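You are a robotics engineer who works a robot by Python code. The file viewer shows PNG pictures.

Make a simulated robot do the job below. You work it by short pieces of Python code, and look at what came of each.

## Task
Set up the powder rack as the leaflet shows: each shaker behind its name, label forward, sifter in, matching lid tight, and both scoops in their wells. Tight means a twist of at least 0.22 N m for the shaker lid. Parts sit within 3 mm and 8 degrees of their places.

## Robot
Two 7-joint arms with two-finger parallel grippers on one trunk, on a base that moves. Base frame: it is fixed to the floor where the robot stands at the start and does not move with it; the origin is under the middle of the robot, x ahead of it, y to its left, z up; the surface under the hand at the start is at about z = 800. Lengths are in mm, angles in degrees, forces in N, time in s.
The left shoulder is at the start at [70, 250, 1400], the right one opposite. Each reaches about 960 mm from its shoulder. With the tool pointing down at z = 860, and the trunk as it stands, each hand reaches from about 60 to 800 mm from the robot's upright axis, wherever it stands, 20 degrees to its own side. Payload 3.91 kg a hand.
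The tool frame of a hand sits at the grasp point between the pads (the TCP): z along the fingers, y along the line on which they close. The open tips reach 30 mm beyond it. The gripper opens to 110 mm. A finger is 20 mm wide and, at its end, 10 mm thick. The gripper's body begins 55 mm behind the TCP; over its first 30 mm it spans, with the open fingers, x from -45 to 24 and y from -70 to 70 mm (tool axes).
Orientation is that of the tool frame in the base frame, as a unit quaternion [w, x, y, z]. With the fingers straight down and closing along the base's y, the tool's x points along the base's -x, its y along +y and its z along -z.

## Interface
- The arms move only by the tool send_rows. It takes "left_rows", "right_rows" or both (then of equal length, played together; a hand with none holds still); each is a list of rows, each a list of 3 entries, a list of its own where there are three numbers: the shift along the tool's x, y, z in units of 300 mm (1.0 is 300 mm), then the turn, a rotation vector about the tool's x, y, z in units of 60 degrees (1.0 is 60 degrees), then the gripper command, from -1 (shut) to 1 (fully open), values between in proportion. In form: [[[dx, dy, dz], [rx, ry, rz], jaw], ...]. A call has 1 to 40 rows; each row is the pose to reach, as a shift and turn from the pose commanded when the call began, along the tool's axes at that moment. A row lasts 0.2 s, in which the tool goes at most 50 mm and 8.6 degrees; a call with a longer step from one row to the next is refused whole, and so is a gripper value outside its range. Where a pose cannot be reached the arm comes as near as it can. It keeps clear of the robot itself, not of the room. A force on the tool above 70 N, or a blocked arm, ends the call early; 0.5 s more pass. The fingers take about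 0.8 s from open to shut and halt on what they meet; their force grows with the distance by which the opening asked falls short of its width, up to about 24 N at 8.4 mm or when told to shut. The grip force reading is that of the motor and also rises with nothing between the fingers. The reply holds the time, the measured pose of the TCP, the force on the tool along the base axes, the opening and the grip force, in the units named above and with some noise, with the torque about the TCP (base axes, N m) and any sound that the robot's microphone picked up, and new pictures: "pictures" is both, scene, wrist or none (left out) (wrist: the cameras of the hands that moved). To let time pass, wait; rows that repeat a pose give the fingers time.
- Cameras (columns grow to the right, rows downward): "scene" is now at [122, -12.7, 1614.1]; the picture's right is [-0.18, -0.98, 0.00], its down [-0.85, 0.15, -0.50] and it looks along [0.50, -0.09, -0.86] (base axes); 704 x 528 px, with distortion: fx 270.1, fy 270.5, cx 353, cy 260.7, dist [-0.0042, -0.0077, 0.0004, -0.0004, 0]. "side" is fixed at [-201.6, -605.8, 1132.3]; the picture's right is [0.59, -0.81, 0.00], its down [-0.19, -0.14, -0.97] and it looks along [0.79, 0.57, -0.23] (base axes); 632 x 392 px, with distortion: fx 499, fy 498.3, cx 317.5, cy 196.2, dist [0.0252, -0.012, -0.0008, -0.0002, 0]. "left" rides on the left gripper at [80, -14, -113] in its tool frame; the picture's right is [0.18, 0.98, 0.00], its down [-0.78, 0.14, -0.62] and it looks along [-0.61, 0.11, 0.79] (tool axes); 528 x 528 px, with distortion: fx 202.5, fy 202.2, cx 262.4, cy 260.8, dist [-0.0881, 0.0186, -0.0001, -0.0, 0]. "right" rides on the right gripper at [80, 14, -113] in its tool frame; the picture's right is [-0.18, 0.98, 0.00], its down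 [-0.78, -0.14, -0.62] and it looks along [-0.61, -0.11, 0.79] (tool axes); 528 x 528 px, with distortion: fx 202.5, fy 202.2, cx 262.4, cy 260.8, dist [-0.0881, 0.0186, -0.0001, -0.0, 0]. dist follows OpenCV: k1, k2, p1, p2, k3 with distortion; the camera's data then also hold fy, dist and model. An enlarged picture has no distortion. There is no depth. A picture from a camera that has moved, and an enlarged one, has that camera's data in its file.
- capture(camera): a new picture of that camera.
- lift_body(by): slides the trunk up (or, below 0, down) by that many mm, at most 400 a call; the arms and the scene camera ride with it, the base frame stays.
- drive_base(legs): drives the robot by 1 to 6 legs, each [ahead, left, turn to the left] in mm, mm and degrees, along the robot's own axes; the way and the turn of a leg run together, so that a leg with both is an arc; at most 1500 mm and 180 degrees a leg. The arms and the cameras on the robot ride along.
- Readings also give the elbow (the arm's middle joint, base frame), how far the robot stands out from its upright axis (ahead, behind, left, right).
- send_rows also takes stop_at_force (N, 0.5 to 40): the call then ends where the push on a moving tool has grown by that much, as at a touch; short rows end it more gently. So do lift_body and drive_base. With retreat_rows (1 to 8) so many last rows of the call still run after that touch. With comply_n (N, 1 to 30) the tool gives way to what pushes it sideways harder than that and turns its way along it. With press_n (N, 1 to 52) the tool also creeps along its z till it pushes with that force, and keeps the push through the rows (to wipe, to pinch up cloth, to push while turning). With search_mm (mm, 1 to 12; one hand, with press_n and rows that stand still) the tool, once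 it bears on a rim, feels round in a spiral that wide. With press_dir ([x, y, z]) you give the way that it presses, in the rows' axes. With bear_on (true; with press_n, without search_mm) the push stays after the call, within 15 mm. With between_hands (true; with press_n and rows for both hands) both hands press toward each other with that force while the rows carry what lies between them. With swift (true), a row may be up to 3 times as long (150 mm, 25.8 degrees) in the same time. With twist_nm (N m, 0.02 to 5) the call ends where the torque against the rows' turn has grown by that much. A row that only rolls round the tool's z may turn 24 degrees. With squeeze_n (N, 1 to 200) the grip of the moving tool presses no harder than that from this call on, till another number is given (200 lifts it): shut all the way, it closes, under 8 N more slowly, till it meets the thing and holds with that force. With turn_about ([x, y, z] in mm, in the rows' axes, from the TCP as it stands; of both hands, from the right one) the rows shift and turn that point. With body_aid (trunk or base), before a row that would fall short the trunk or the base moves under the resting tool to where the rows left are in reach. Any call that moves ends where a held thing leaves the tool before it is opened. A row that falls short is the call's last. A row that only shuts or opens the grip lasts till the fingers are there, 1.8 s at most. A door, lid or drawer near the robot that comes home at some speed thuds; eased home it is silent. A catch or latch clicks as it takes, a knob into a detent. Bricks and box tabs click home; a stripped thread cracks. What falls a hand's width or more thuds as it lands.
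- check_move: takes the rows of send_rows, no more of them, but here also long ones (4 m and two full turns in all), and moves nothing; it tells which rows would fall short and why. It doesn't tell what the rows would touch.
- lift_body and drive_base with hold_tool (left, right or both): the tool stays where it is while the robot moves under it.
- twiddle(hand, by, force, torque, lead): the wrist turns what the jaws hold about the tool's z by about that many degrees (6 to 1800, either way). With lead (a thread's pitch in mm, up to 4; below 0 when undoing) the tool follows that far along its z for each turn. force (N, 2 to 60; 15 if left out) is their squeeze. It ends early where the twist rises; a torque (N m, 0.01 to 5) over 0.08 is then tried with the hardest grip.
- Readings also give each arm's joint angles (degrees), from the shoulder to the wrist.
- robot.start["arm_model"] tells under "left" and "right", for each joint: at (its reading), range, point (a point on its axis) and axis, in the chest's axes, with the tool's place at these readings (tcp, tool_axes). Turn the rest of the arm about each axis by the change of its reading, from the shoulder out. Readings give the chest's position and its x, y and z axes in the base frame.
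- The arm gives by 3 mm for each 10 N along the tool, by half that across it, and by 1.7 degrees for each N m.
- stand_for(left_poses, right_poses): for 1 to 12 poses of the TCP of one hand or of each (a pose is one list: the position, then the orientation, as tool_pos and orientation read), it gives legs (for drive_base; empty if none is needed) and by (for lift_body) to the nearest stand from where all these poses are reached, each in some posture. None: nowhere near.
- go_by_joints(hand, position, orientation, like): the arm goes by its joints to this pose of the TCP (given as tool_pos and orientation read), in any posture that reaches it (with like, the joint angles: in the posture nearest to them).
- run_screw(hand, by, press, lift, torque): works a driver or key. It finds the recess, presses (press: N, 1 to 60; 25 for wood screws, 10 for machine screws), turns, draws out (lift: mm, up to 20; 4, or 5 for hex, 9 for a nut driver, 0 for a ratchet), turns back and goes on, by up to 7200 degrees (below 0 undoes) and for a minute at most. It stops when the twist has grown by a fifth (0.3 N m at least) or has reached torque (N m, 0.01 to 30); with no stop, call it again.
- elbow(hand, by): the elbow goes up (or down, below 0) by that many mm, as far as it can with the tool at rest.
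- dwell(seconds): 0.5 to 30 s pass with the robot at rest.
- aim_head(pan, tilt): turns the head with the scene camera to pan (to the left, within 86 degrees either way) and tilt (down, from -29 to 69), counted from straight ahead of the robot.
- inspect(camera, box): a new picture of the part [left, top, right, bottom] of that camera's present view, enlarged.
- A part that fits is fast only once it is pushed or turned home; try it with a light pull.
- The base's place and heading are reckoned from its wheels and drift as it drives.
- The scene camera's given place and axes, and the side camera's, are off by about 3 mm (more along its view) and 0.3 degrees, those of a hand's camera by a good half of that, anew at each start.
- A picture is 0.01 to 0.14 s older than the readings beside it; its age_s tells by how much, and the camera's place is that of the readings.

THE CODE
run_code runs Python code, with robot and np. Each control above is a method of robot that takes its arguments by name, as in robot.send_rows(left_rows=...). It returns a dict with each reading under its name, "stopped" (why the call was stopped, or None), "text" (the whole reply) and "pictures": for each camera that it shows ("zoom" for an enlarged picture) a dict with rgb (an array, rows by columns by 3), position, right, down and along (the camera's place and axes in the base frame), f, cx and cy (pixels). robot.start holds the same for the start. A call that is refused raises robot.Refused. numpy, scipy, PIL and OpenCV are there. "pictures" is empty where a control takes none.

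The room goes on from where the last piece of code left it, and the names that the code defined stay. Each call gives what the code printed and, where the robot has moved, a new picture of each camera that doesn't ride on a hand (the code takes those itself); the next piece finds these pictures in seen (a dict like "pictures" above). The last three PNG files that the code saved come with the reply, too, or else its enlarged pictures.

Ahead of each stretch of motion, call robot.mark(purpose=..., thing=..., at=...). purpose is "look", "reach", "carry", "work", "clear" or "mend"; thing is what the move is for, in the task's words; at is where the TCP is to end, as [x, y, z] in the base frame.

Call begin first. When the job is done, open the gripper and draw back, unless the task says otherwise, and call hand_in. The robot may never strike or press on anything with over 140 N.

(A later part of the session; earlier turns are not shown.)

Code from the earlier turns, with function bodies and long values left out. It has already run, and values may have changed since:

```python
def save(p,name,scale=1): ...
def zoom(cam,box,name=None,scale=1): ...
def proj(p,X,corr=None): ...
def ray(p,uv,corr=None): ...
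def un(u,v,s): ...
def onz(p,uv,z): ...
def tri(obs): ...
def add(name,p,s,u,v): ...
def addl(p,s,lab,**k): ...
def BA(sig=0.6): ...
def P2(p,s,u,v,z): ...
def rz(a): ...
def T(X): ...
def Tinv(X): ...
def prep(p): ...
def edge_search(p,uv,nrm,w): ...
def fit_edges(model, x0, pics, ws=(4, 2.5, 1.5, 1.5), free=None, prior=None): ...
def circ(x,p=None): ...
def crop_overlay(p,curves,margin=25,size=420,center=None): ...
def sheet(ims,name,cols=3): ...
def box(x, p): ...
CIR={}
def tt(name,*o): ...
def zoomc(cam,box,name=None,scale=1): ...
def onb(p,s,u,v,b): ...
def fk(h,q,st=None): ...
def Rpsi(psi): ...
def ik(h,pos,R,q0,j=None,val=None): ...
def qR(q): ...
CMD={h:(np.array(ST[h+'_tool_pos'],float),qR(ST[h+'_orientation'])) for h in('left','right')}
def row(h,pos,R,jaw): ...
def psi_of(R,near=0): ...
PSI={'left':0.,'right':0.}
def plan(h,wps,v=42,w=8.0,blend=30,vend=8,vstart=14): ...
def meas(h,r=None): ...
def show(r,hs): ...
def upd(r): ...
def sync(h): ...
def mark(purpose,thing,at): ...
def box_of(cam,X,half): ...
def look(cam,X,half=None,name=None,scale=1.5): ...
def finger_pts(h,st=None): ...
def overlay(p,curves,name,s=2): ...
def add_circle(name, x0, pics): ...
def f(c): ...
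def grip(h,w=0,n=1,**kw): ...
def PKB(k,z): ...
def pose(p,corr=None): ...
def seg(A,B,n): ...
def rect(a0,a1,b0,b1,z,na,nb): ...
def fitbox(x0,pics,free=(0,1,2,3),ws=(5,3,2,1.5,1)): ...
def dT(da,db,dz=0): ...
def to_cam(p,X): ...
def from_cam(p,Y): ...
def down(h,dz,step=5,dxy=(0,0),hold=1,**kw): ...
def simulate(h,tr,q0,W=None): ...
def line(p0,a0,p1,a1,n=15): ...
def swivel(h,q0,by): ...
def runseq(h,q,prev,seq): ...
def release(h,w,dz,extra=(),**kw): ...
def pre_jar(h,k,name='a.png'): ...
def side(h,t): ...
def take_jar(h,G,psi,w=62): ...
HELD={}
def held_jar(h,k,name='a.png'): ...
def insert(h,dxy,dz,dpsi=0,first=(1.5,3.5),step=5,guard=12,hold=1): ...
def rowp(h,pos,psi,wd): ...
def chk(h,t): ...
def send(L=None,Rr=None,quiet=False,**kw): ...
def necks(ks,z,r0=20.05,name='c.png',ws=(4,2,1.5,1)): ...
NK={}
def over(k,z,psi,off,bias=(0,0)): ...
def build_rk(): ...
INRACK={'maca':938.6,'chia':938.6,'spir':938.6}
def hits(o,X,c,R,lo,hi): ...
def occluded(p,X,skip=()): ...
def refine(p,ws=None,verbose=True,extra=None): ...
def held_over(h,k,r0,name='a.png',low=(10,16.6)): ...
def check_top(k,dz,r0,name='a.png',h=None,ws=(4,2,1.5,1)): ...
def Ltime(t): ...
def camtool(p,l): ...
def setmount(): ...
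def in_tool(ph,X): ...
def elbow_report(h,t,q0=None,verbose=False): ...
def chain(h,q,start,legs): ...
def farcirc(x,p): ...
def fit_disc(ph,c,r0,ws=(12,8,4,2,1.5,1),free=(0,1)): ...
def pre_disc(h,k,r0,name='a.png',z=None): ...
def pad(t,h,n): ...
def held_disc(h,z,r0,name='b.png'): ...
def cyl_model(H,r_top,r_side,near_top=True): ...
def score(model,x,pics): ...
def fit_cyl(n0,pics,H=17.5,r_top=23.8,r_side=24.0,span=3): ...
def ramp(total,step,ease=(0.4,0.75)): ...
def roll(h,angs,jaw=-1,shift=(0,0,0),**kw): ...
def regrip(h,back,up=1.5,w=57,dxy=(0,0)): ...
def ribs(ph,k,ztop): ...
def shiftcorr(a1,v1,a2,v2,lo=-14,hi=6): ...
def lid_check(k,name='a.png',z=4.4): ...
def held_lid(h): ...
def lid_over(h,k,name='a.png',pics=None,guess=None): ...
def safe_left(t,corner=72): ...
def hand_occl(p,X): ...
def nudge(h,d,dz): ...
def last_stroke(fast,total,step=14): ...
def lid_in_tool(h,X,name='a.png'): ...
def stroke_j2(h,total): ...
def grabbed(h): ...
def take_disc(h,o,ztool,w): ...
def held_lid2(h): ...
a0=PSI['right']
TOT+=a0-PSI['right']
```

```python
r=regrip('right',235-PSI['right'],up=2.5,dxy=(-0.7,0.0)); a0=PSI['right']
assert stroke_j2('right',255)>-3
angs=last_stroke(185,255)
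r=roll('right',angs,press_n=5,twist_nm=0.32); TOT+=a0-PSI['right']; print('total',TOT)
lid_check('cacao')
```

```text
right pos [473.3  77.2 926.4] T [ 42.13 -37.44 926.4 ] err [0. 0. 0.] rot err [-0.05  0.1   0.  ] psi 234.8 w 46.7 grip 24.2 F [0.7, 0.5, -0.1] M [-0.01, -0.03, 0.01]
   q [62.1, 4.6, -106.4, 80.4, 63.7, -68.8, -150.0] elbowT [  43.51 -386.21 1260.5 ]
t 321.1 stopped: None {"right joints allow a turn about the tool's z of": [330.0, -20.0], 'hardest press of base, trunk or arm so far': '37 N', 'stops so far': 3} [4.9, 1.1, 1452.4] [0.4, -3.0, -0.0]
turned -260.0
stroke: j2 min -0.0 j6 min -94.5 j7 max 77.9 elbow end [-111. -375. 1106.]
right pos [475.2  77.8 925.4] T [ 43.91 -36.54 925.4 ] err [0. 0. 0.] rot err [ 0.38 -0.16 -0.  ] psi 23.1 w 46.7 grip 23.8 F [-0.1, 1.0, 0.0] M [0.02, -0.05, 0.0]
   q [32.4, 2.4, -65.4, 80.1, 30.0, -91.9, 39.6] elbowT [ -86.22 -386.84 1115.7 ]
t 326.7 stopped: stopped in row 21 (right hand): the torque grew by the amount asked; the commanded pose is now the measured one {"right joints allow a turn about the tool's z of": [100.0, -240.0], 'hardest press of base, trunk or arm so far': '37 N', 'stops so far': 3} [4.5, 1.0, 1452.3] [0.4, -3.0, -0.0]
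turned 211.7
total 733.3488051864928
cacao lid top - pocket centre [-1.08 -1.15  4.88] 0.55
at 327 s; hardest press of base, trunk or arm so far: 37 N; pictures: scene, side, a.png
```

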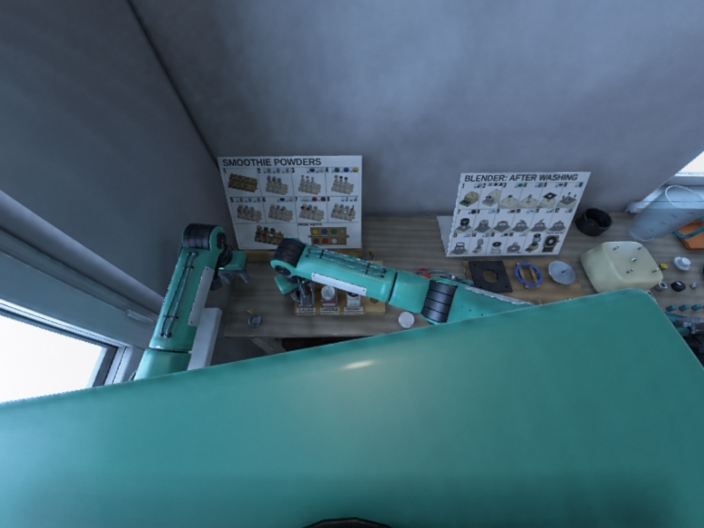

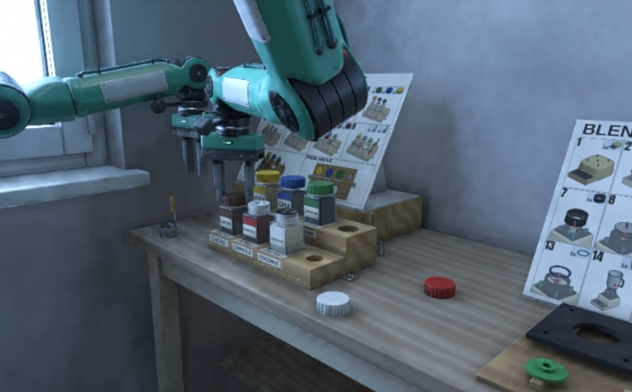

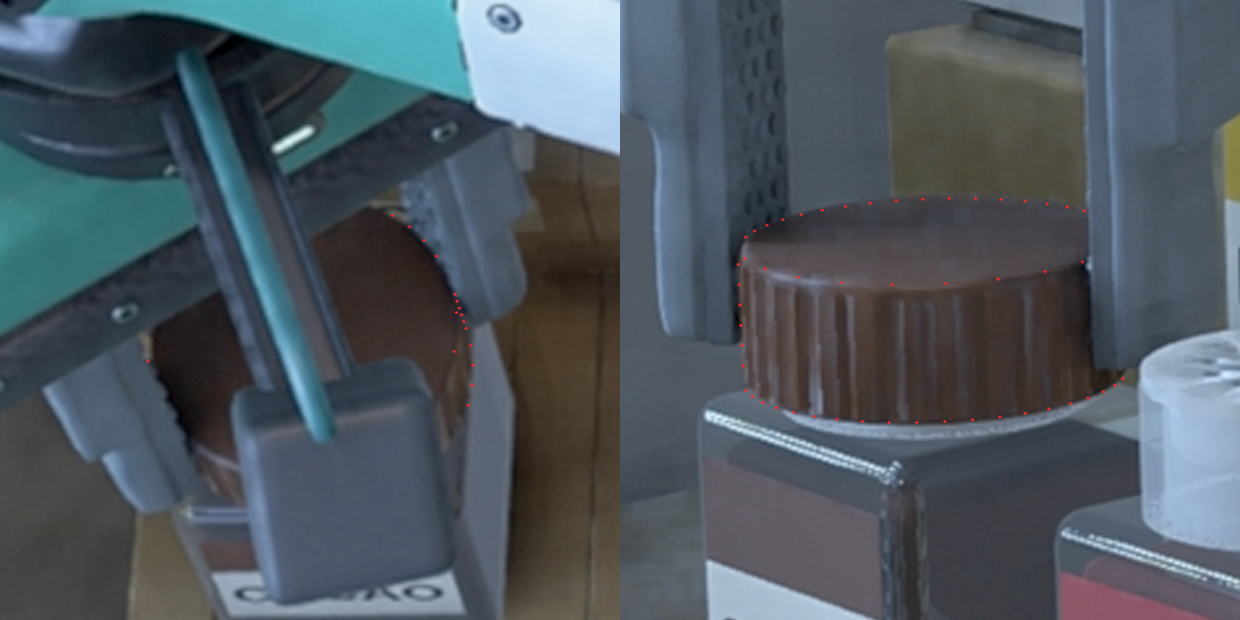

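```python
sync('right'); INRACK['cacao']=909
c=CIR['lid_red'][:2]; A=135
t=release('right',57,38,extra=[(Tinv([42,-290,964]),85,60),(np.r_[c,910],A,64),(np.r_[c,880],A,64)],blend=[8,60,22])
print(len(t),[(T(p).round(0).tolist(),round(a)) for p,a,w in t])
assert chk('right',t); elbow_report('right',t,verbose=True)
mark('reach','red lid',np.r_[c,834])
r=send(Rr=t); assert not r['stopped']
o=pre_disc('right','lid_red',23.7,z=818.2)
lid_check('cacao','b.png')
```

```text
21 [([44.0, -37.0, 925.0], 23), ([44.0, -37.0, 925.0], 23), ([44.0, -37.0, 941.0], 23), ([44.0, -44.0, 963.0], 25), ([44.0, -73.0, 963.0], 32), ([43.0, -105.0, 964.0], 40), ([43.0, -136.0, 964.0], 47), ([43.0, -168.0, 964.0], 55), ([43.0, -199.0, 964.0], 63), ([42.0, -230.0, 964.0], 70), ([44.0, -261.0, 963.0], 78), ([50.0, -289.0, 959.0], 86), ([60.0, -314.0, 954.0], 93), ([74.0, -338.0, 947.0], 101), ([88.0, -361.0, 938.0], 109), ([103.0, -384.0, 930.0], 116), ([117.0, -406.0, 922.0], 124), ([129.0, -423.0, 916.0], 129), ([137.0, -437.0, 904.0], 134), ([140.0, -440.0, 889.0], 135), ([140.0, -440.0, 880.0], 135)]
check right every row is in reach
right {'maxb': -384, 'minz': 1121, 'j6': -97, 'j7': (-93, 40), 'j2': 2, 'corner': 176, 'end': array([ -76., -681., 1250.]), 'q': array([ 42.,  49., -79.,  87.,  59., -63., -93.])}
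right pos [ 507.5 -335.7  882.5] T [ 141.2  -439.73  882.5 ] err [1.62 0.02 2.5 ] rot err [ 0.02 -0.26  0.18] psi 135.0 w 63.6 grip 0.0 F [0.2, 0.6, 0.1] M [-0.02, -0.02, 0.0]
   q [40.9, 49.9, -78.2, 88.3, 57.7, -63.1, -92.3] elbowT [ -76.37 -685.44 1246.3 ]
t 332.1 stopped: None {"right joints allow a turn about the tool's z of": [330.0, -80.0], 'hardest press of base, trunk or arm so far': '37 N', 'stops so far': 3} [5.2, -1.2, 1451.4] [0.4, -3.0, -0.0]
lid_red [ 506.89 -334.58  818.2    23.7 ] 0.47 in tool [ 0.2  -0.69 63.69] free z [ 0.64 -0.62 62.95] 0.39
cacao lid top - pocket centre [-0.09 -0.9   4.5 ] 0.44
at 332 s; hardest press of base, trunk or arm so far: 37 N; pictures: scene, side, a.png, b.png
```

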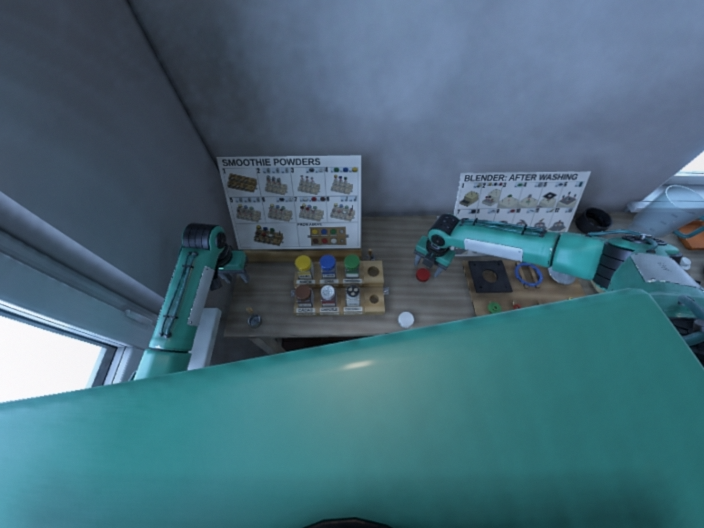

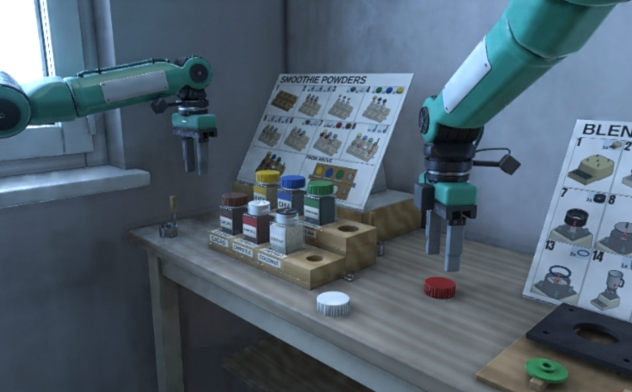

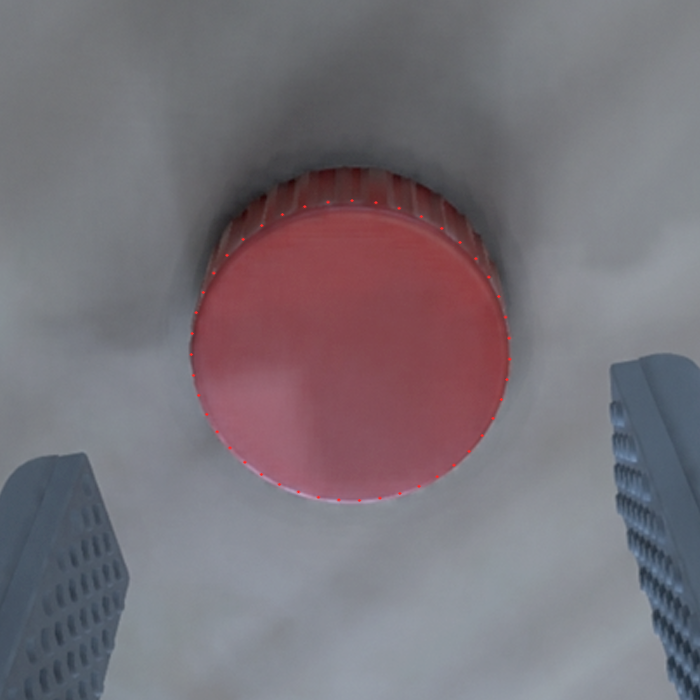

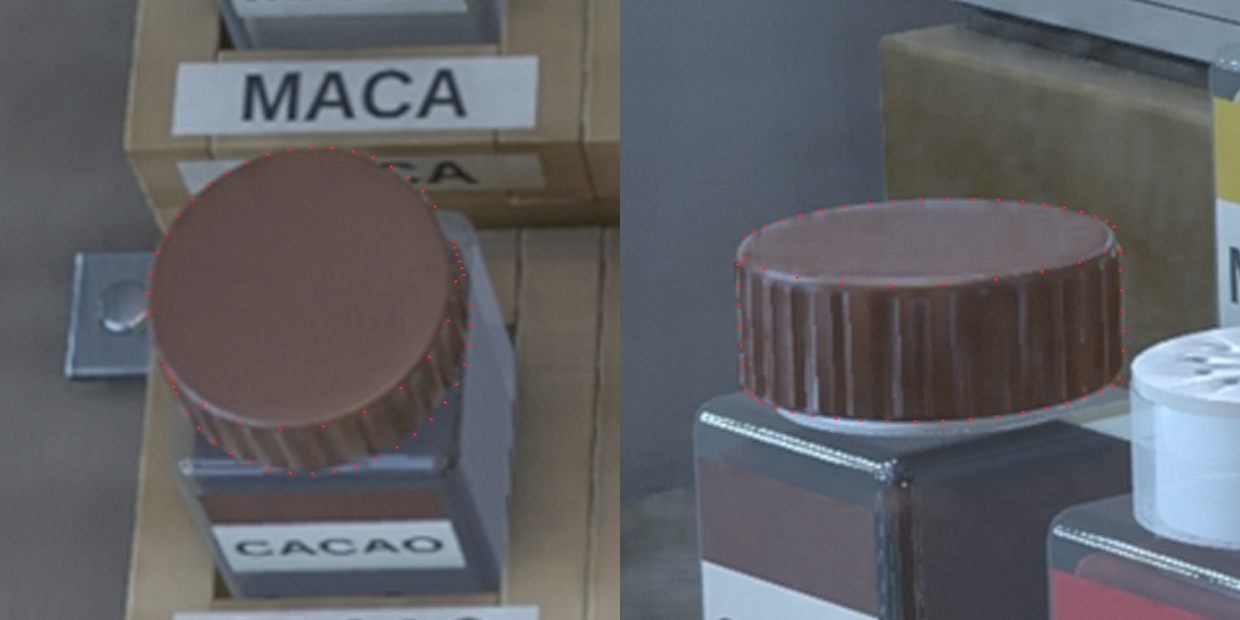

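```python
x=check_top('chip',2,20.1,'b.png'); NK['chip'][:2]=0.25*NK['chip'][:2]+0.75*x[:2]
r=take_disc('right',np.array([0.2,-0.65,63.4]),16.5,60); assert 45<r['right_width']<49
off=held_lid2('right')
A0=222; H=over('chip',NK['chip'][2]+24+off[2],A0,off); p0=CMD['right'][0]
t=plan('right',[(np.r_[p0[:2],890],142,0),(Tinv([45,-295,968]),183,0),(np.r_[H[:2],968],A0,0),(H,A0,0)],blend=[30,50,14])
print(len(t),[(T(p).round(0).tolist(),round(a)) for p,a,w in t])
assert chk('right',t); o_,q_=elbow_report('right',t,verbose=True); assert o_['j2']>-3
mark('carry','red lid',H-[0,0,13.6])
r=send(Rr=t); assert not r['stopped']
stroke_j2('right',260)
ph,ps,pd,xa=lid_over('right','chip')
```

```text
chip top - neck [-0.04  0.02  2.04] 0.17
right pos [ 507.6 -335.1  833.8] T [ 141.21 -439.12  833.8 ] err [1.12 0.3  0.7 ] rot err [ 0.23 -0.34  0.08] psi 135.0 w 46.7 grip 24.3 F [0.6, 0.0, 0.6] M [-0.03, -0.03, -0.01]
   q [39.1, 46.0, -79.8, 80.4, 57.3, -58.1, -94.5] elbowT [ -77.19 -665.82 1229.4 ]
t 334.2 stopped: None {"right joints allow a turn about the tool's z of": [330.0, -80.0], 'hardest press of base, trunk or arm so far': '37 N', 'stops so far': 3} [5.1, -1.4, 1454.0] [0.4, -3.0, -0.0]
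lid in tool [-0.6   0.12 16.41] 0.21 [-0.18  0.19 15.91] 0.21
15 [([140.0, -440.0, 849.0], 137), ([139.0, -437.0, 877.0], 141), ([126.0, -418.0, 902.0], 148), ([108.0, -390.0, 917.0], 156), ([90.0, -363.0, 931.0], 164), ([72.0, -336.0, 946.0], 171), ([56.0, -307.0, 959.0], 179), ([47.0, -275.0, 966.0], 187), ([44.0, -240.0, 968.0], 195), ([44.0, -203.0, 968.0], 203), ([43.0, -169.0, 968.0], 210), ([42.0, -141.0, 968.0], 216), ([42.0, -120.0, 967.0], 220), ([42.0, -112.0, 954.0], 222), ([42.0, -112.0, 945.0], 222)]
check right every row is in reach
right {'maxb': -470, 'minz': 1228, 'j6': -80, 'j7': (-142, -96), 'j2': 17, 'corner': 98, 'end': array([  23., -470., 1228.]), 'q': array([  55.,   17.,  -95.,   92.,   55.,  -77., -142.])}
right pos [460.6   3.6 943.8] T [  41.23 -112.12  943.8 ] err [-0.75  0.3  -0.95] rot err [ 0.12 -0.32 -0.06] psi 222.0 w 46.7 grip 24.7 F [0.4, -1.5, 0.4] M [-0.02, 0.01, 0.0]
   q [55.0, 17.2, -95.4, 93.1, 54.5, -77.3, -140.5] elbowT [  24.75 -474.59 1228.4 ]
t 338.3 stopped: None {"right joints allow a turn about the tool's z of": [300.0, -40.0], 'hardest press of base, trunk or arm so far': '37 N', 'stops so far': 3} [4.3, 0.7, 1450.9] [0.4, -3.0, -0.0]
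stroke: j2 min -1.3 j6 min -103.6 j7 max 77.7 elbow end [-200. -385. 1067.]
refine right [-1.43 -2.35 -0.78 -0.2   0.14  0.04] n 179 inl 159 med 0.35
refine scene [ 0.35 -0.09 -0.26 -0.01 -0.01  0.02] n 255 inl 251 med 0.28
refine side [ 0.18  0.11  0.35 -0.02 -0.    0.01] n 151 inl 149 med 0.21
by hand cam alone [-1.77 -0.46 23.11]
fixed cams [-1.    0.41 24.38] 0.44 [39, 124]
all cams [-1.09  0.28 24.38] 0.62 in tool [ 0.7   0.24 14.79]
at 338 s; hardest press of base, trunk or arm so far: 37 N; pictures: scene, side, b.png, a.png
```

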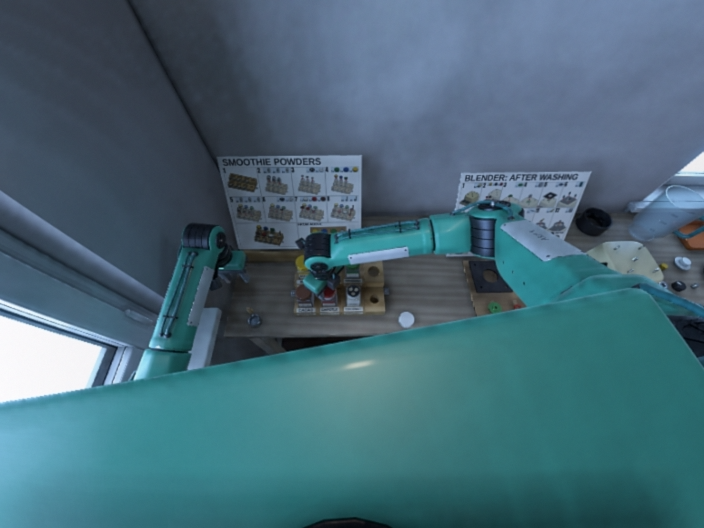

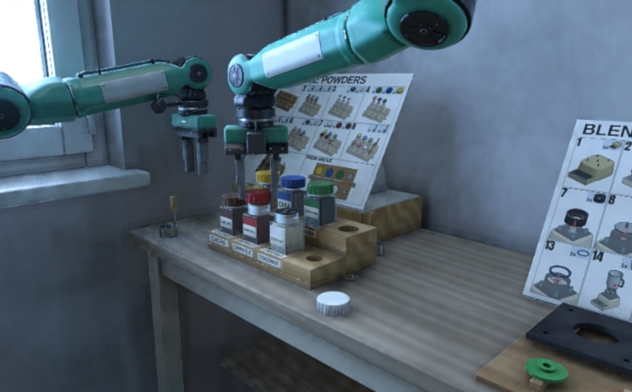

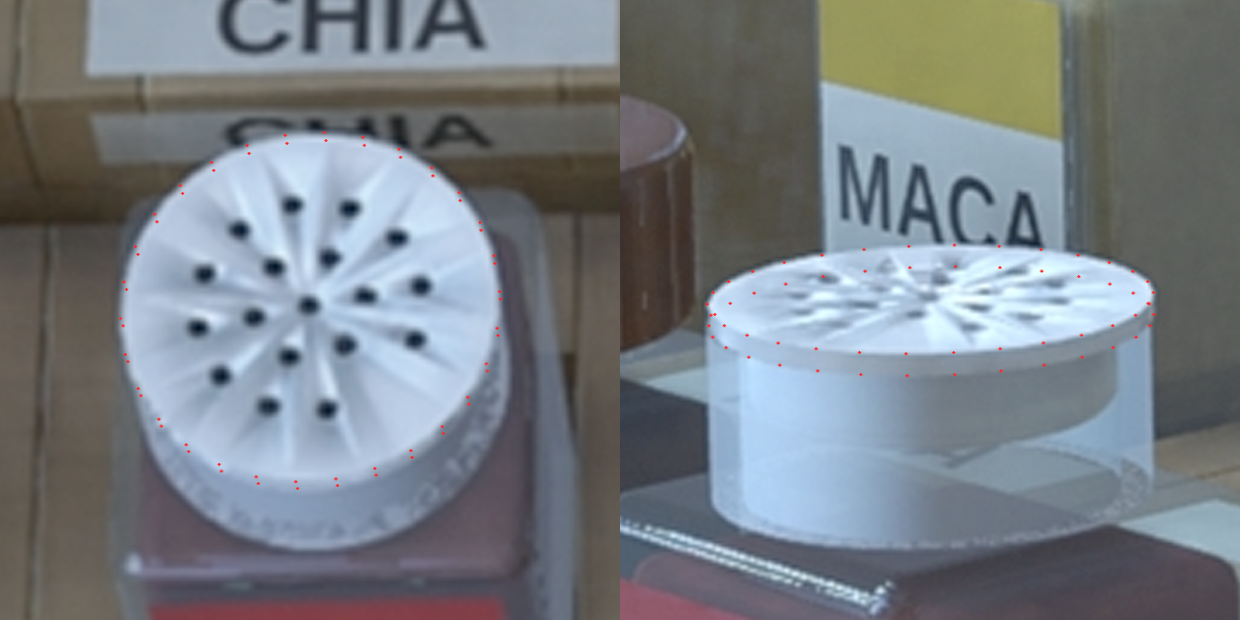

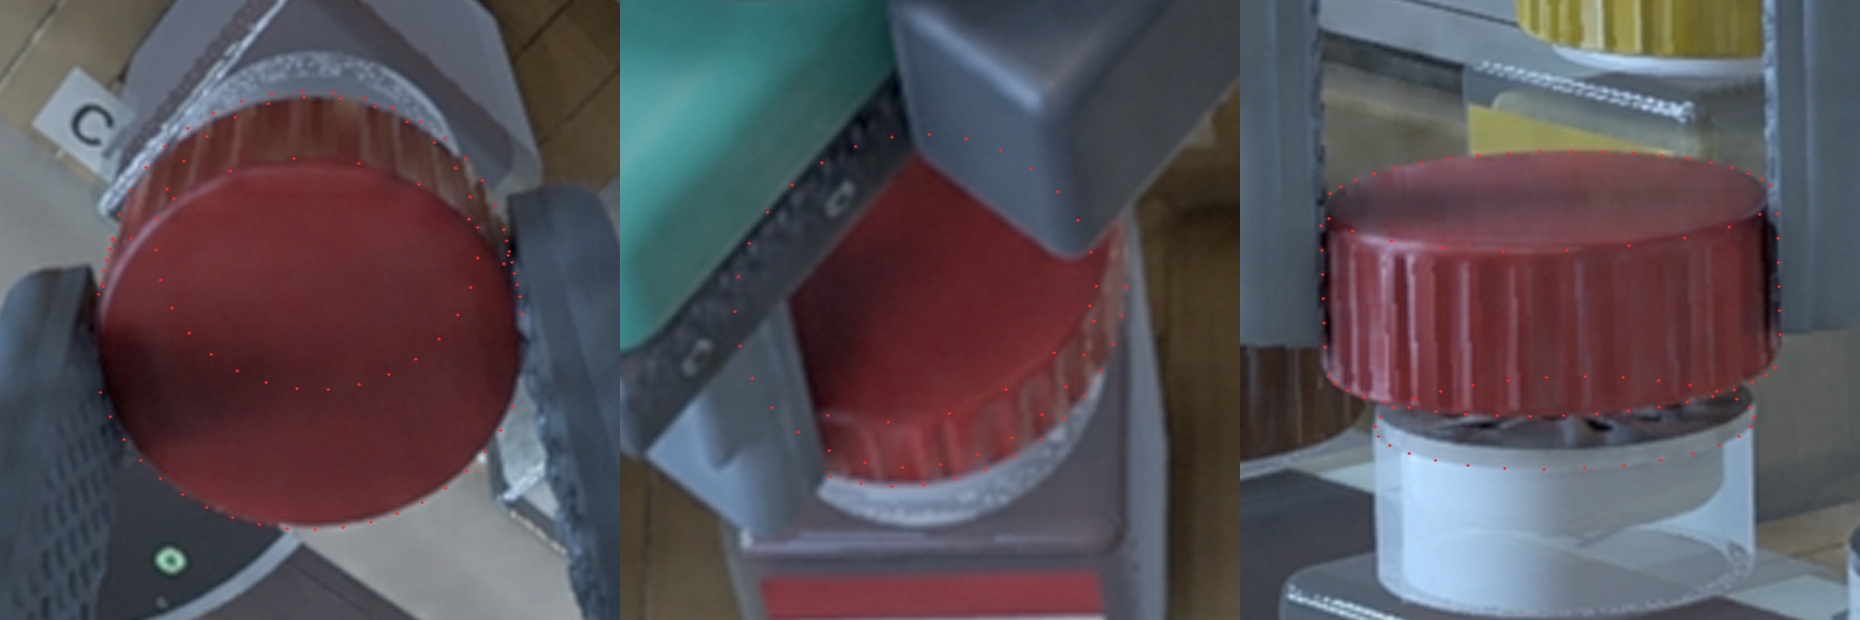

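```python
HELD['right']=(to_cam(ph,xa),in_tool(ph,xa),ph,xa)
r=nudge('right',(0.85,-0.25),3.3)
ph,ps,pd,xa=lid_over('right','chip')
```

```text
right pos [462.9   1.8 942.5] T [  43.79 -113.53  942.5 ] err [ 0.75 -1.12  1.05] rot err [ 0.12 -0.32 -0.06] psi 222.0 w 46.7 grip 24.1 F [0.8, -0.2, 0.0] M [-0.02, 0.0, -0.02]
   q [54.9, 17.2, -95.4, 92.7, 54.5, -77.0, -140.8] elbowT [  23.53 -473.27 1229.7 ]
t 339.0 stopped: None {"right joints allow a turn about the tool's z of": [300.0, -40.0], 'hardest press of base, trunk or arm so far': '37 N', 'stops so far': 3} [4.4, 0.6, 1450.9] [0.4, -3.0, -0.0]
refine right [-0.74 -1.56 -1.01 -0.16  0.1  -0.03] n 181 inl 160 med 0.35
refine scene [ 0.3  -0.11 -0.26 -0.   -0.    0.01] n 256 inl 252 med 0.31
refine side [ 0.19  0.11  0.34 -0.02 -0.    0.01] n 151 inl 150 med 0.22
by hand cam alone [-0.02 -0.64 21.8 ]
fixed cams [-0.01 -0.42 21.42] 0.5 [37, 110]
all cams [-0.14 -0.53 21.42] 0.57 in tool [ 0.71  0.08 15.17]
at 339 s; hardest press of base, trunk or arm so far: 37 N; pictures: scene, side, a.png
```

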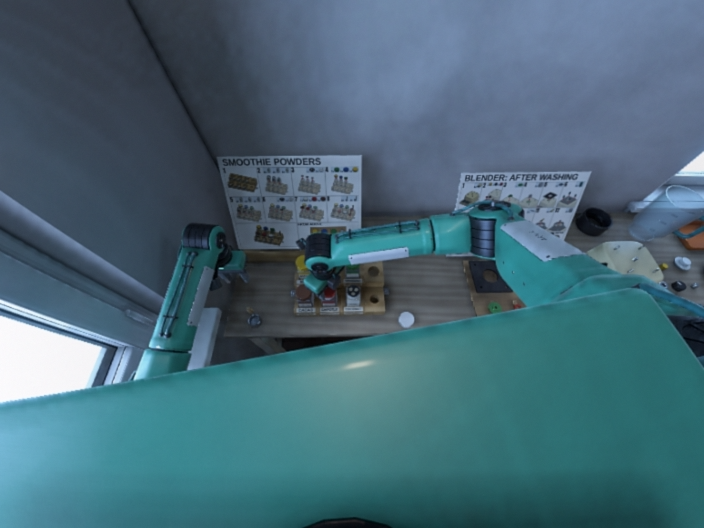

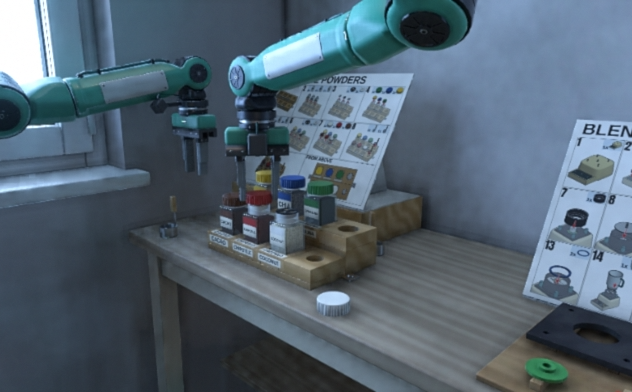

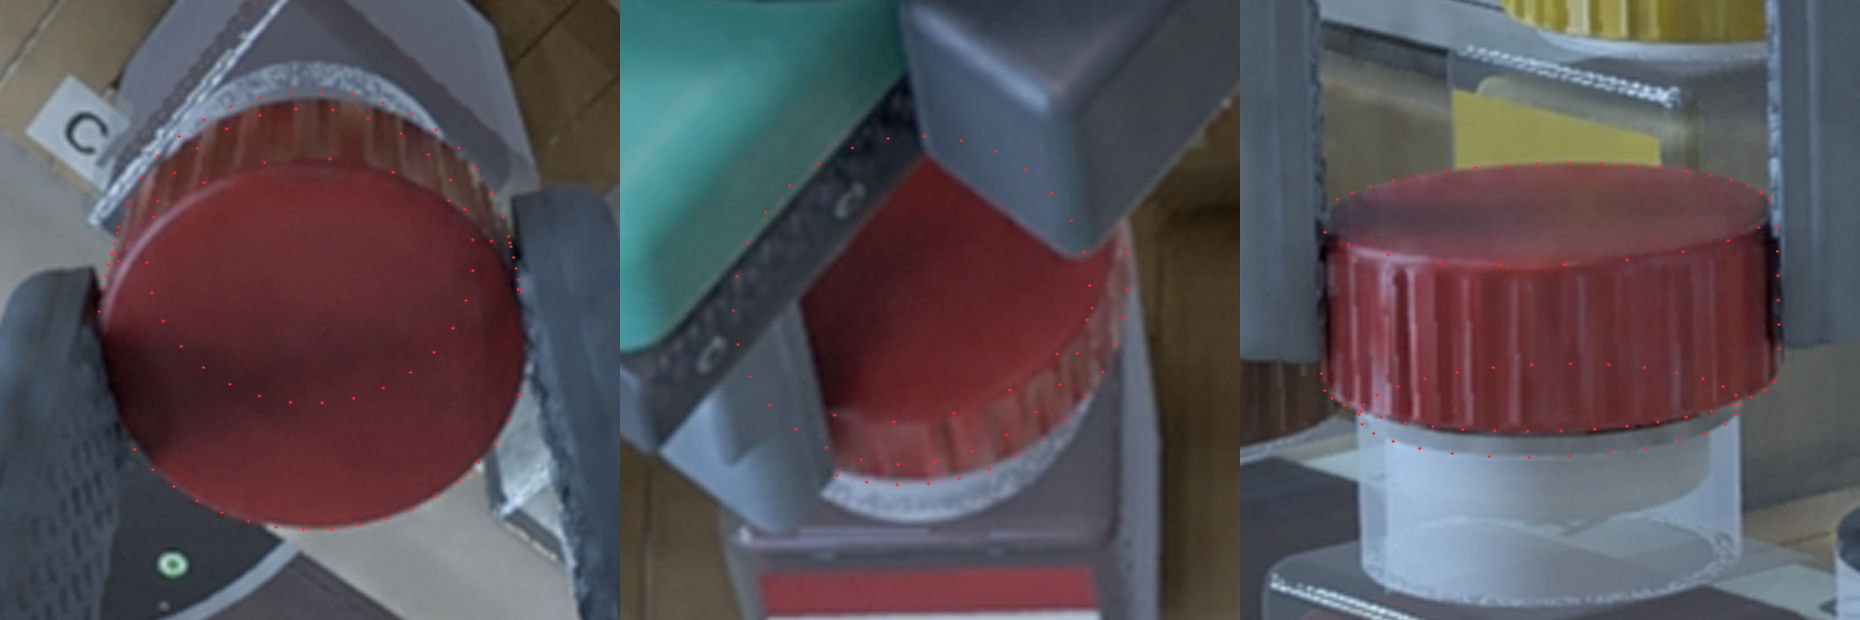

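```python
r=insert('right',(-0.1,0.35),10.9,first=(0.8,2.5),step=2.8,guard=7)
ph,ps,pd,xa=lid_over('right','chip','b.png')
d=T(xa)-T(NK['chip'])
if not r['stopped'] and 9.6<d[2]<11.4:
    mark('work','red lid',CMD['right'][0]-[0,0,6])
    assert stroke_j2('right',255)>-2
    TOT=0; a0=PSI['right']
    r=roll('right',ramp(255,14),press_n=5,twist_nm=0.28); TOT+=a0-PSI['right']; print('total',TOT)
    ph,ps,pd,xa=lid_over('right','chip')
```

```text
right pos [462.    3.7 932.3] T [  42.6 -111.8  932.3] err [-0.11  0.42  1.75] rot err [ 0.12 -0.32 -0.06] psi 222.0 w 46.7 grip 24.3 F [-0.3, 0.5, 1.0] M [0.05, -0.02, 0.01]
   q [54.2, 17.0, -95.8, 91.5, 53.9, -76.0, -141.1] elbowT [  22.67 -468.54 1219.4 ]
t 340.6 stopped: None {"right joints allow a turn about the tool's z of": [290.0, -40.0], 'hardest press of base, trunk or arm so far': '37 N', 'stops so far': 3} [4.4, 0.7, 1450.9] [0.4, -3.0, -0.0]
refine right [-0.33 -0.75 -0.35 -0.13  0.06 -0.05] n 168 inl 147 med 0.33
refine scene [ 0.33 -0.08 -0.29 -0.01 -0.    0.02] n 258 inl 254 med 0.3
refine side [ 0.19  0.11  0.36 -0.03 -0.    0.01] n 151 inl 150 med 0.22
by hand cam alone [-0.5  -0.91 10.97]
fixed cams [-0.54 -1.2  10.56] 0.38 [40, 124]
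all cams [-0.63 -0.95 10.51] 0.56 in tool [ 0.59  0.17 15.26]
stroke: j2 min -0.7 j6 min -101.4 j7 max 73.2 elbow end [-198. -388. 1067.]
right pos [461.1   3.1 928.3] T [  41.8  -112.53  928.3 ] err [0. 0. 0.] rot err [-0.32 -0.26  0.  ] psi -33.0 w 46.7 grip 23.7 F [1.4, 0.2, 4.8] M [0.05, 0.11, 0.03]
   q [12.6, -1.6, -38.3, 90.8, 6.2, -101.5, 72.1] elbowT [-205.16 -385.33 1064.8 ]
t 345.0 stopped: None {"right joints allow a turn about the tool's z of": [40.0, -290.0], 'hardest press of base, trunk or arm so far': '37 N', 'stops so far': 3} [3.9, 1.1, 1451.0] [0.4, -3.0, -0.0]
turned 255.0
total 254.99286897774957
refine right [ 0.21 -0.86 -0.18 -0.23  0.11  1.71] n 219 inl 216 med 0.29
refine scene [ 0.13 -0.05  0.14 -0.01 -0.01  0.02] n 183 inl 175 med 0.27
refine side [ 0.25  0.18  0.3  -0.01  0.    0.01] n 151 inl 146 med 0.24
by hand cam alone [-0.74 -0.07  8.66]
fixed cams [-0.12 -0.51  8.33] 0.43 [63, 77]
all cams [-0.2  -0.41  8.24] 0.5 in tool [ 0.08  0.14 15.22]
at 345 s; hardest press of base, trunk or arm so far: 37 N; pictures: scene, side, b.png, a.png
```

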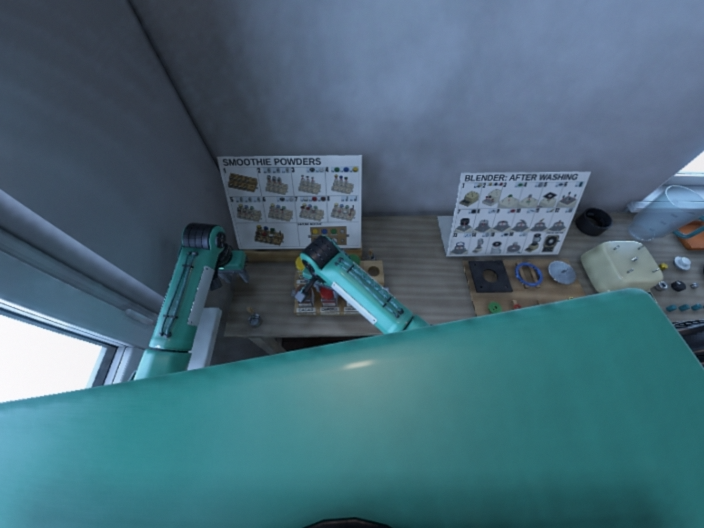

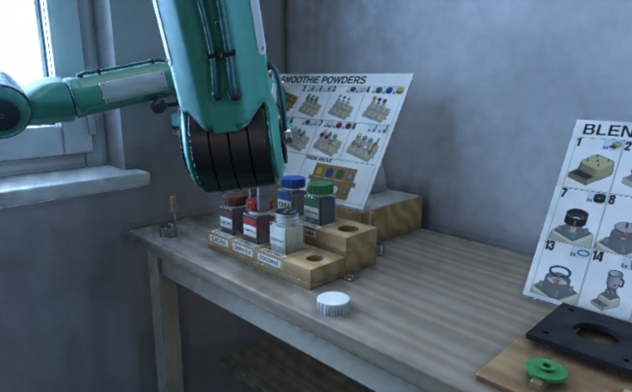

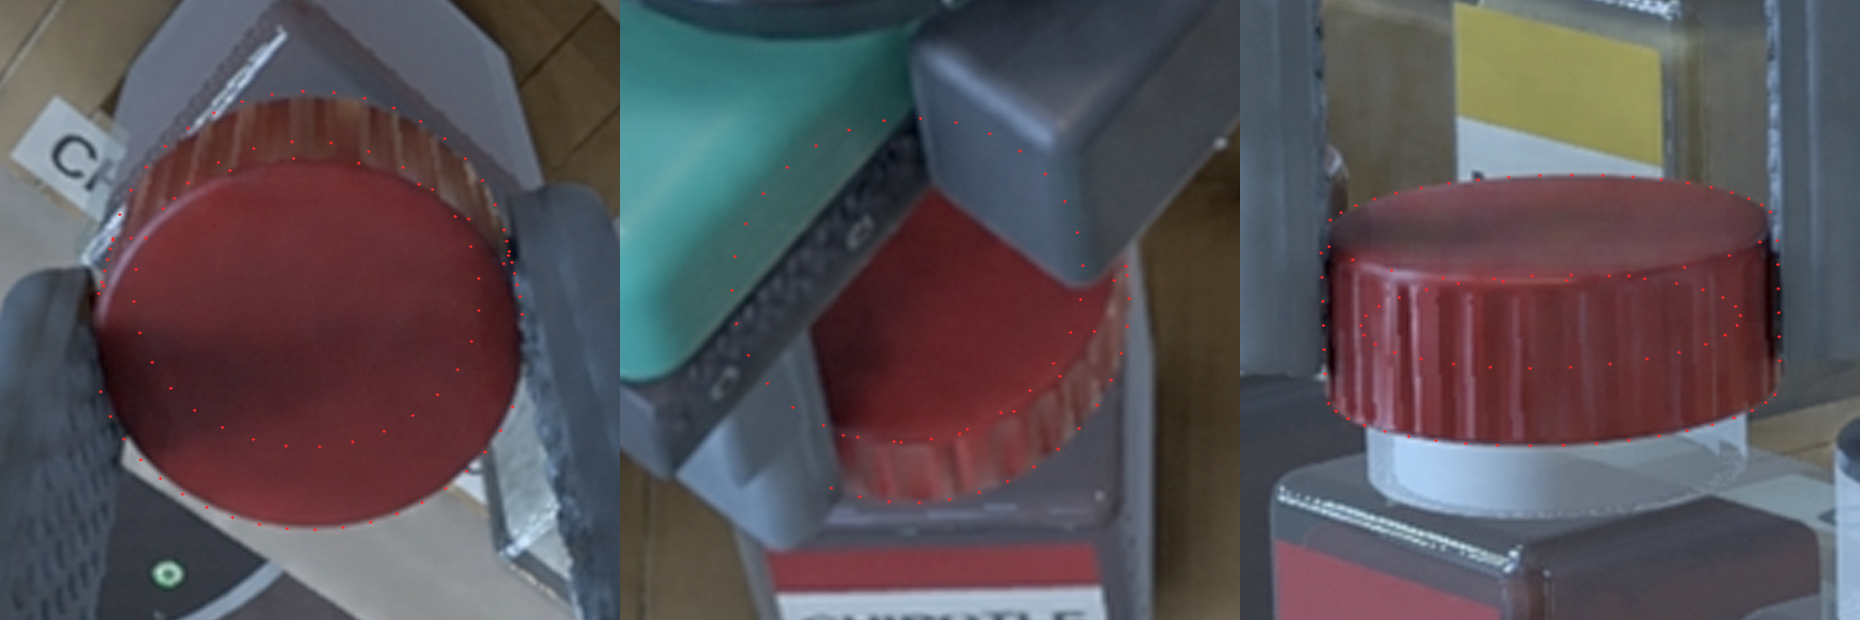

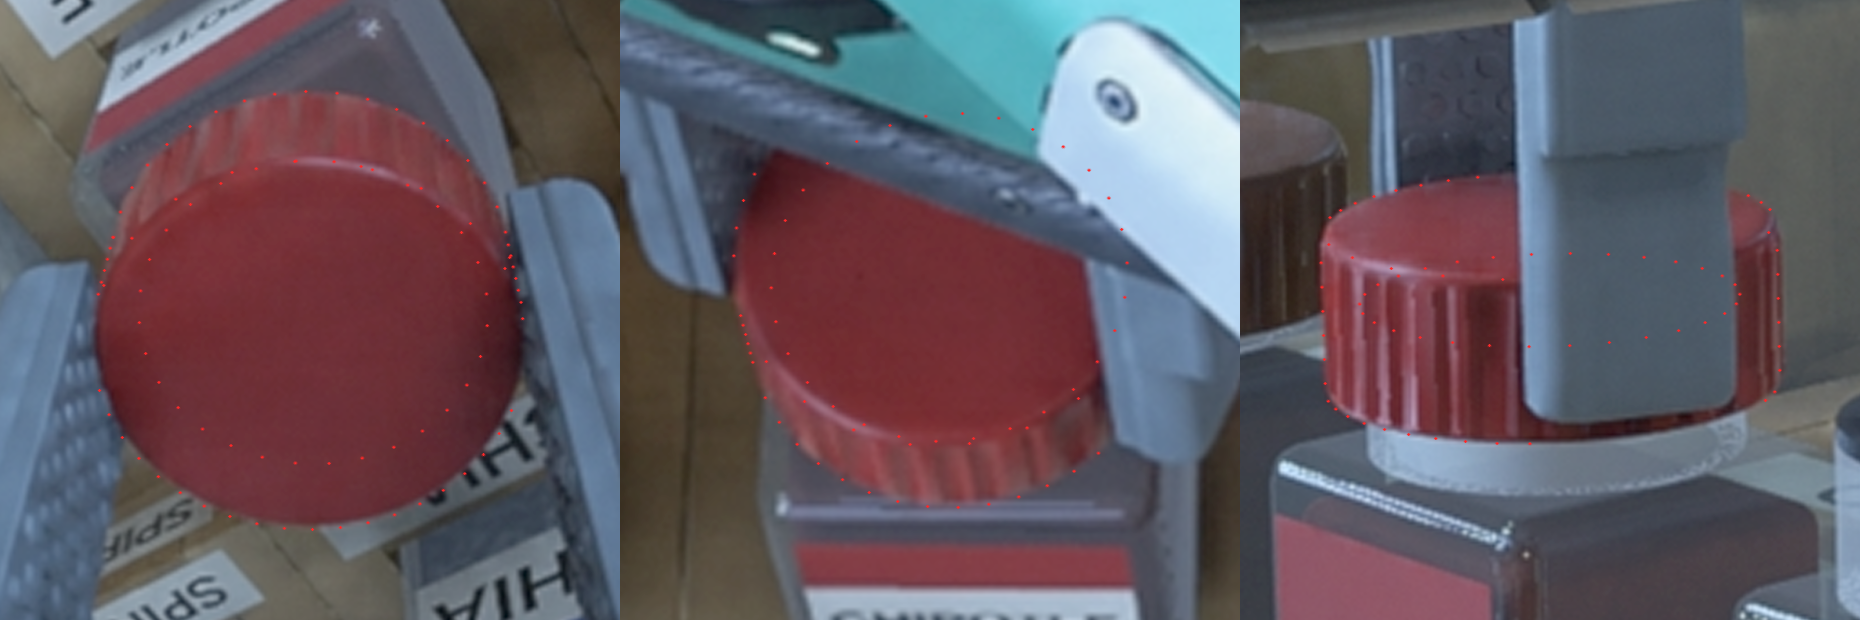

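```python
r=regrip('right',233-PSI['right'],up=2.5); a0=PSI['right']
assert stroke_j2('right',262)>-3
r=roll('right',ramp(262,16),press_n=5,twist_nm=0.28); TOT+=a0-PSI['right']; print('total',TOT)
ph,ps,pd,xa=lid_over('right','chip','b.png')
d=T(xa)-T(NK['chip'])
if not r['stopped'] and 5.2<d[2]<7.0:
    r=regrip('right',228-PSI['right'],up=2.3); a0=PSI['right']
    assert stroke_j2('right',255)>-3.5
    r=roll('right',last_stroke(190,255),press_n=5,twist_nm=0.32); TOT+=a0-PSI['right']; print('total',TOT)
    lid_check('chip')
```

```text
right pos [462.3   3.3 929. ] T [  42.96 -112.15  929.  ] err [0. 0. 0.] rot err [-0.2 -0.1 -0. ] psi 233.2 w 46.2 grip 24.1 F [-0.2, 0.2, 0.2] M [-0.01, -0.02, 0.0]
   q [55.4, 16.5, -97.7, 90.9, 55.0, -75.0, -151.6] elbowT [  27.34 -468.   1229.6 ]
t 349.0 stopped: None {"right joints allow a turn about the tool's z of": [310.0, -30.0], 'hardest press of base, trunk or arm so far': '37 N', 'stops so far': 3} [5.3, 1.1, 1452.0] [0.4, -3.0, -0.0]
turned -266.2
stroke: j2 min 0.1 j6 min -100.8 j7 max 68.0 elbow end [-194. -392. 1069.]
right pos [462.5   4.2 926.3] T [  43.01 -111.23  926.3 ] err [0. 0. 0.] rot err [-0.14 -0.08  0.  ] psi -28.8 w 46.2 grip 24.2 F [-0.7, -0.9, 4.1] M [0.1, -0.03, -0.01]
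   q [13.1, -1.1, -38.9, 90.4, 7.2, -101.1, 68.4] elbowT [-206.33 -386.22 1063.7 ]
t 353.2 stopped: None {"right joints allow a turn about the tool's z of": [40.0, -290.0], 'hardest press of base, trunk or arm so far': '37 N', 'stops so far': 3} [3.4, 0.5, 1450.4] [0.4, -3.0, -0.0]
turned 262.1
total 517.0482821949893
refine right [-0.07 -0.83 -0.83 -0.19  0.04  0.89] n 218 inl 218 med 0.28
refine scene [ 0.21 -0.04  0.   -0.01 -0.01  0.02] n 179 inl 176 med 0.28
refine side [ 0.27  0.2   0.32 -0.02  0.    0.01] n 151 inl 147 med 0.25
by hand cam alone [ 0.14 -0.19  7.06]
fixed cams [ 0.5  -0.01  6.09] 0.31 [63, 72]
all cams [ 0.24 -0.27  6.16] 0.53 in tool [ 0.59  0.2  15.69]
right pos [462.1   3.7 926.4] T [  42.7  -111.78  926.4 ] err [0. 0. 0.] rot err [-0.01 -0.26  0.  ] psi 228.2 w 46.2 grip 23.9 F [0.3, 0.3, 0.3] M [0.06, -0.02, 0.01]
   q [54.6, 16.7, -96.9, 90.7, 54.3, -75.0, -147.2] elbowT [  21.17 -469.29 1224.  ]
t 357.3 stopped: None {"right joints allow a turn about the tool's z of": [300.0, -30.0], 'hardest press of base, trunk or arm so far': '37 N', 'stops so far': 3} [5.0, 1.0, 1452.2] [0.4, -3.0, -0.0]
turned -257.0
stroke: j2 min -0.0 j6 min -100.4 j7 max 68.0 elbow end [-195. -392. 1069.]
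right pos [463.2   3.5 927. ] T [  43.81 -111.81  927.  ] err [0. 0. 0.] rot err [ 0.13 -0.1  -0.  ] psi 11.1 w 46.2 grip 23.5 F [-0.5, 0.4, -0.6] M [0.04, -0.04, 0.02]
   q [19.1, 5.5, -48.7, 90.4, 17.8, -98.5, 38.1] elbowT [-158.18 -422.57 1076.2 ]
t 362.7 stopped: stopped in row 22 (right hand): the torque grew by the amount asked; the commanded pose is now the measured one {"right joints allow a turn about the tool's z of": [80.0, -250.0], 'hardest press of base, trunk or arm so far': '37 N', 'stops so far': 3} [4.0, 0.7, 1452.1] [0.4, -3.0, -0.0]
turned 217.0
total 734.0695151206456
chip lid top - pocket centre [0.   0.02 4.41] 0.4
at 363 s; hardest press of base, trunk or arm so far: 37 N; pictures: scene, side, b.png, a.png
```

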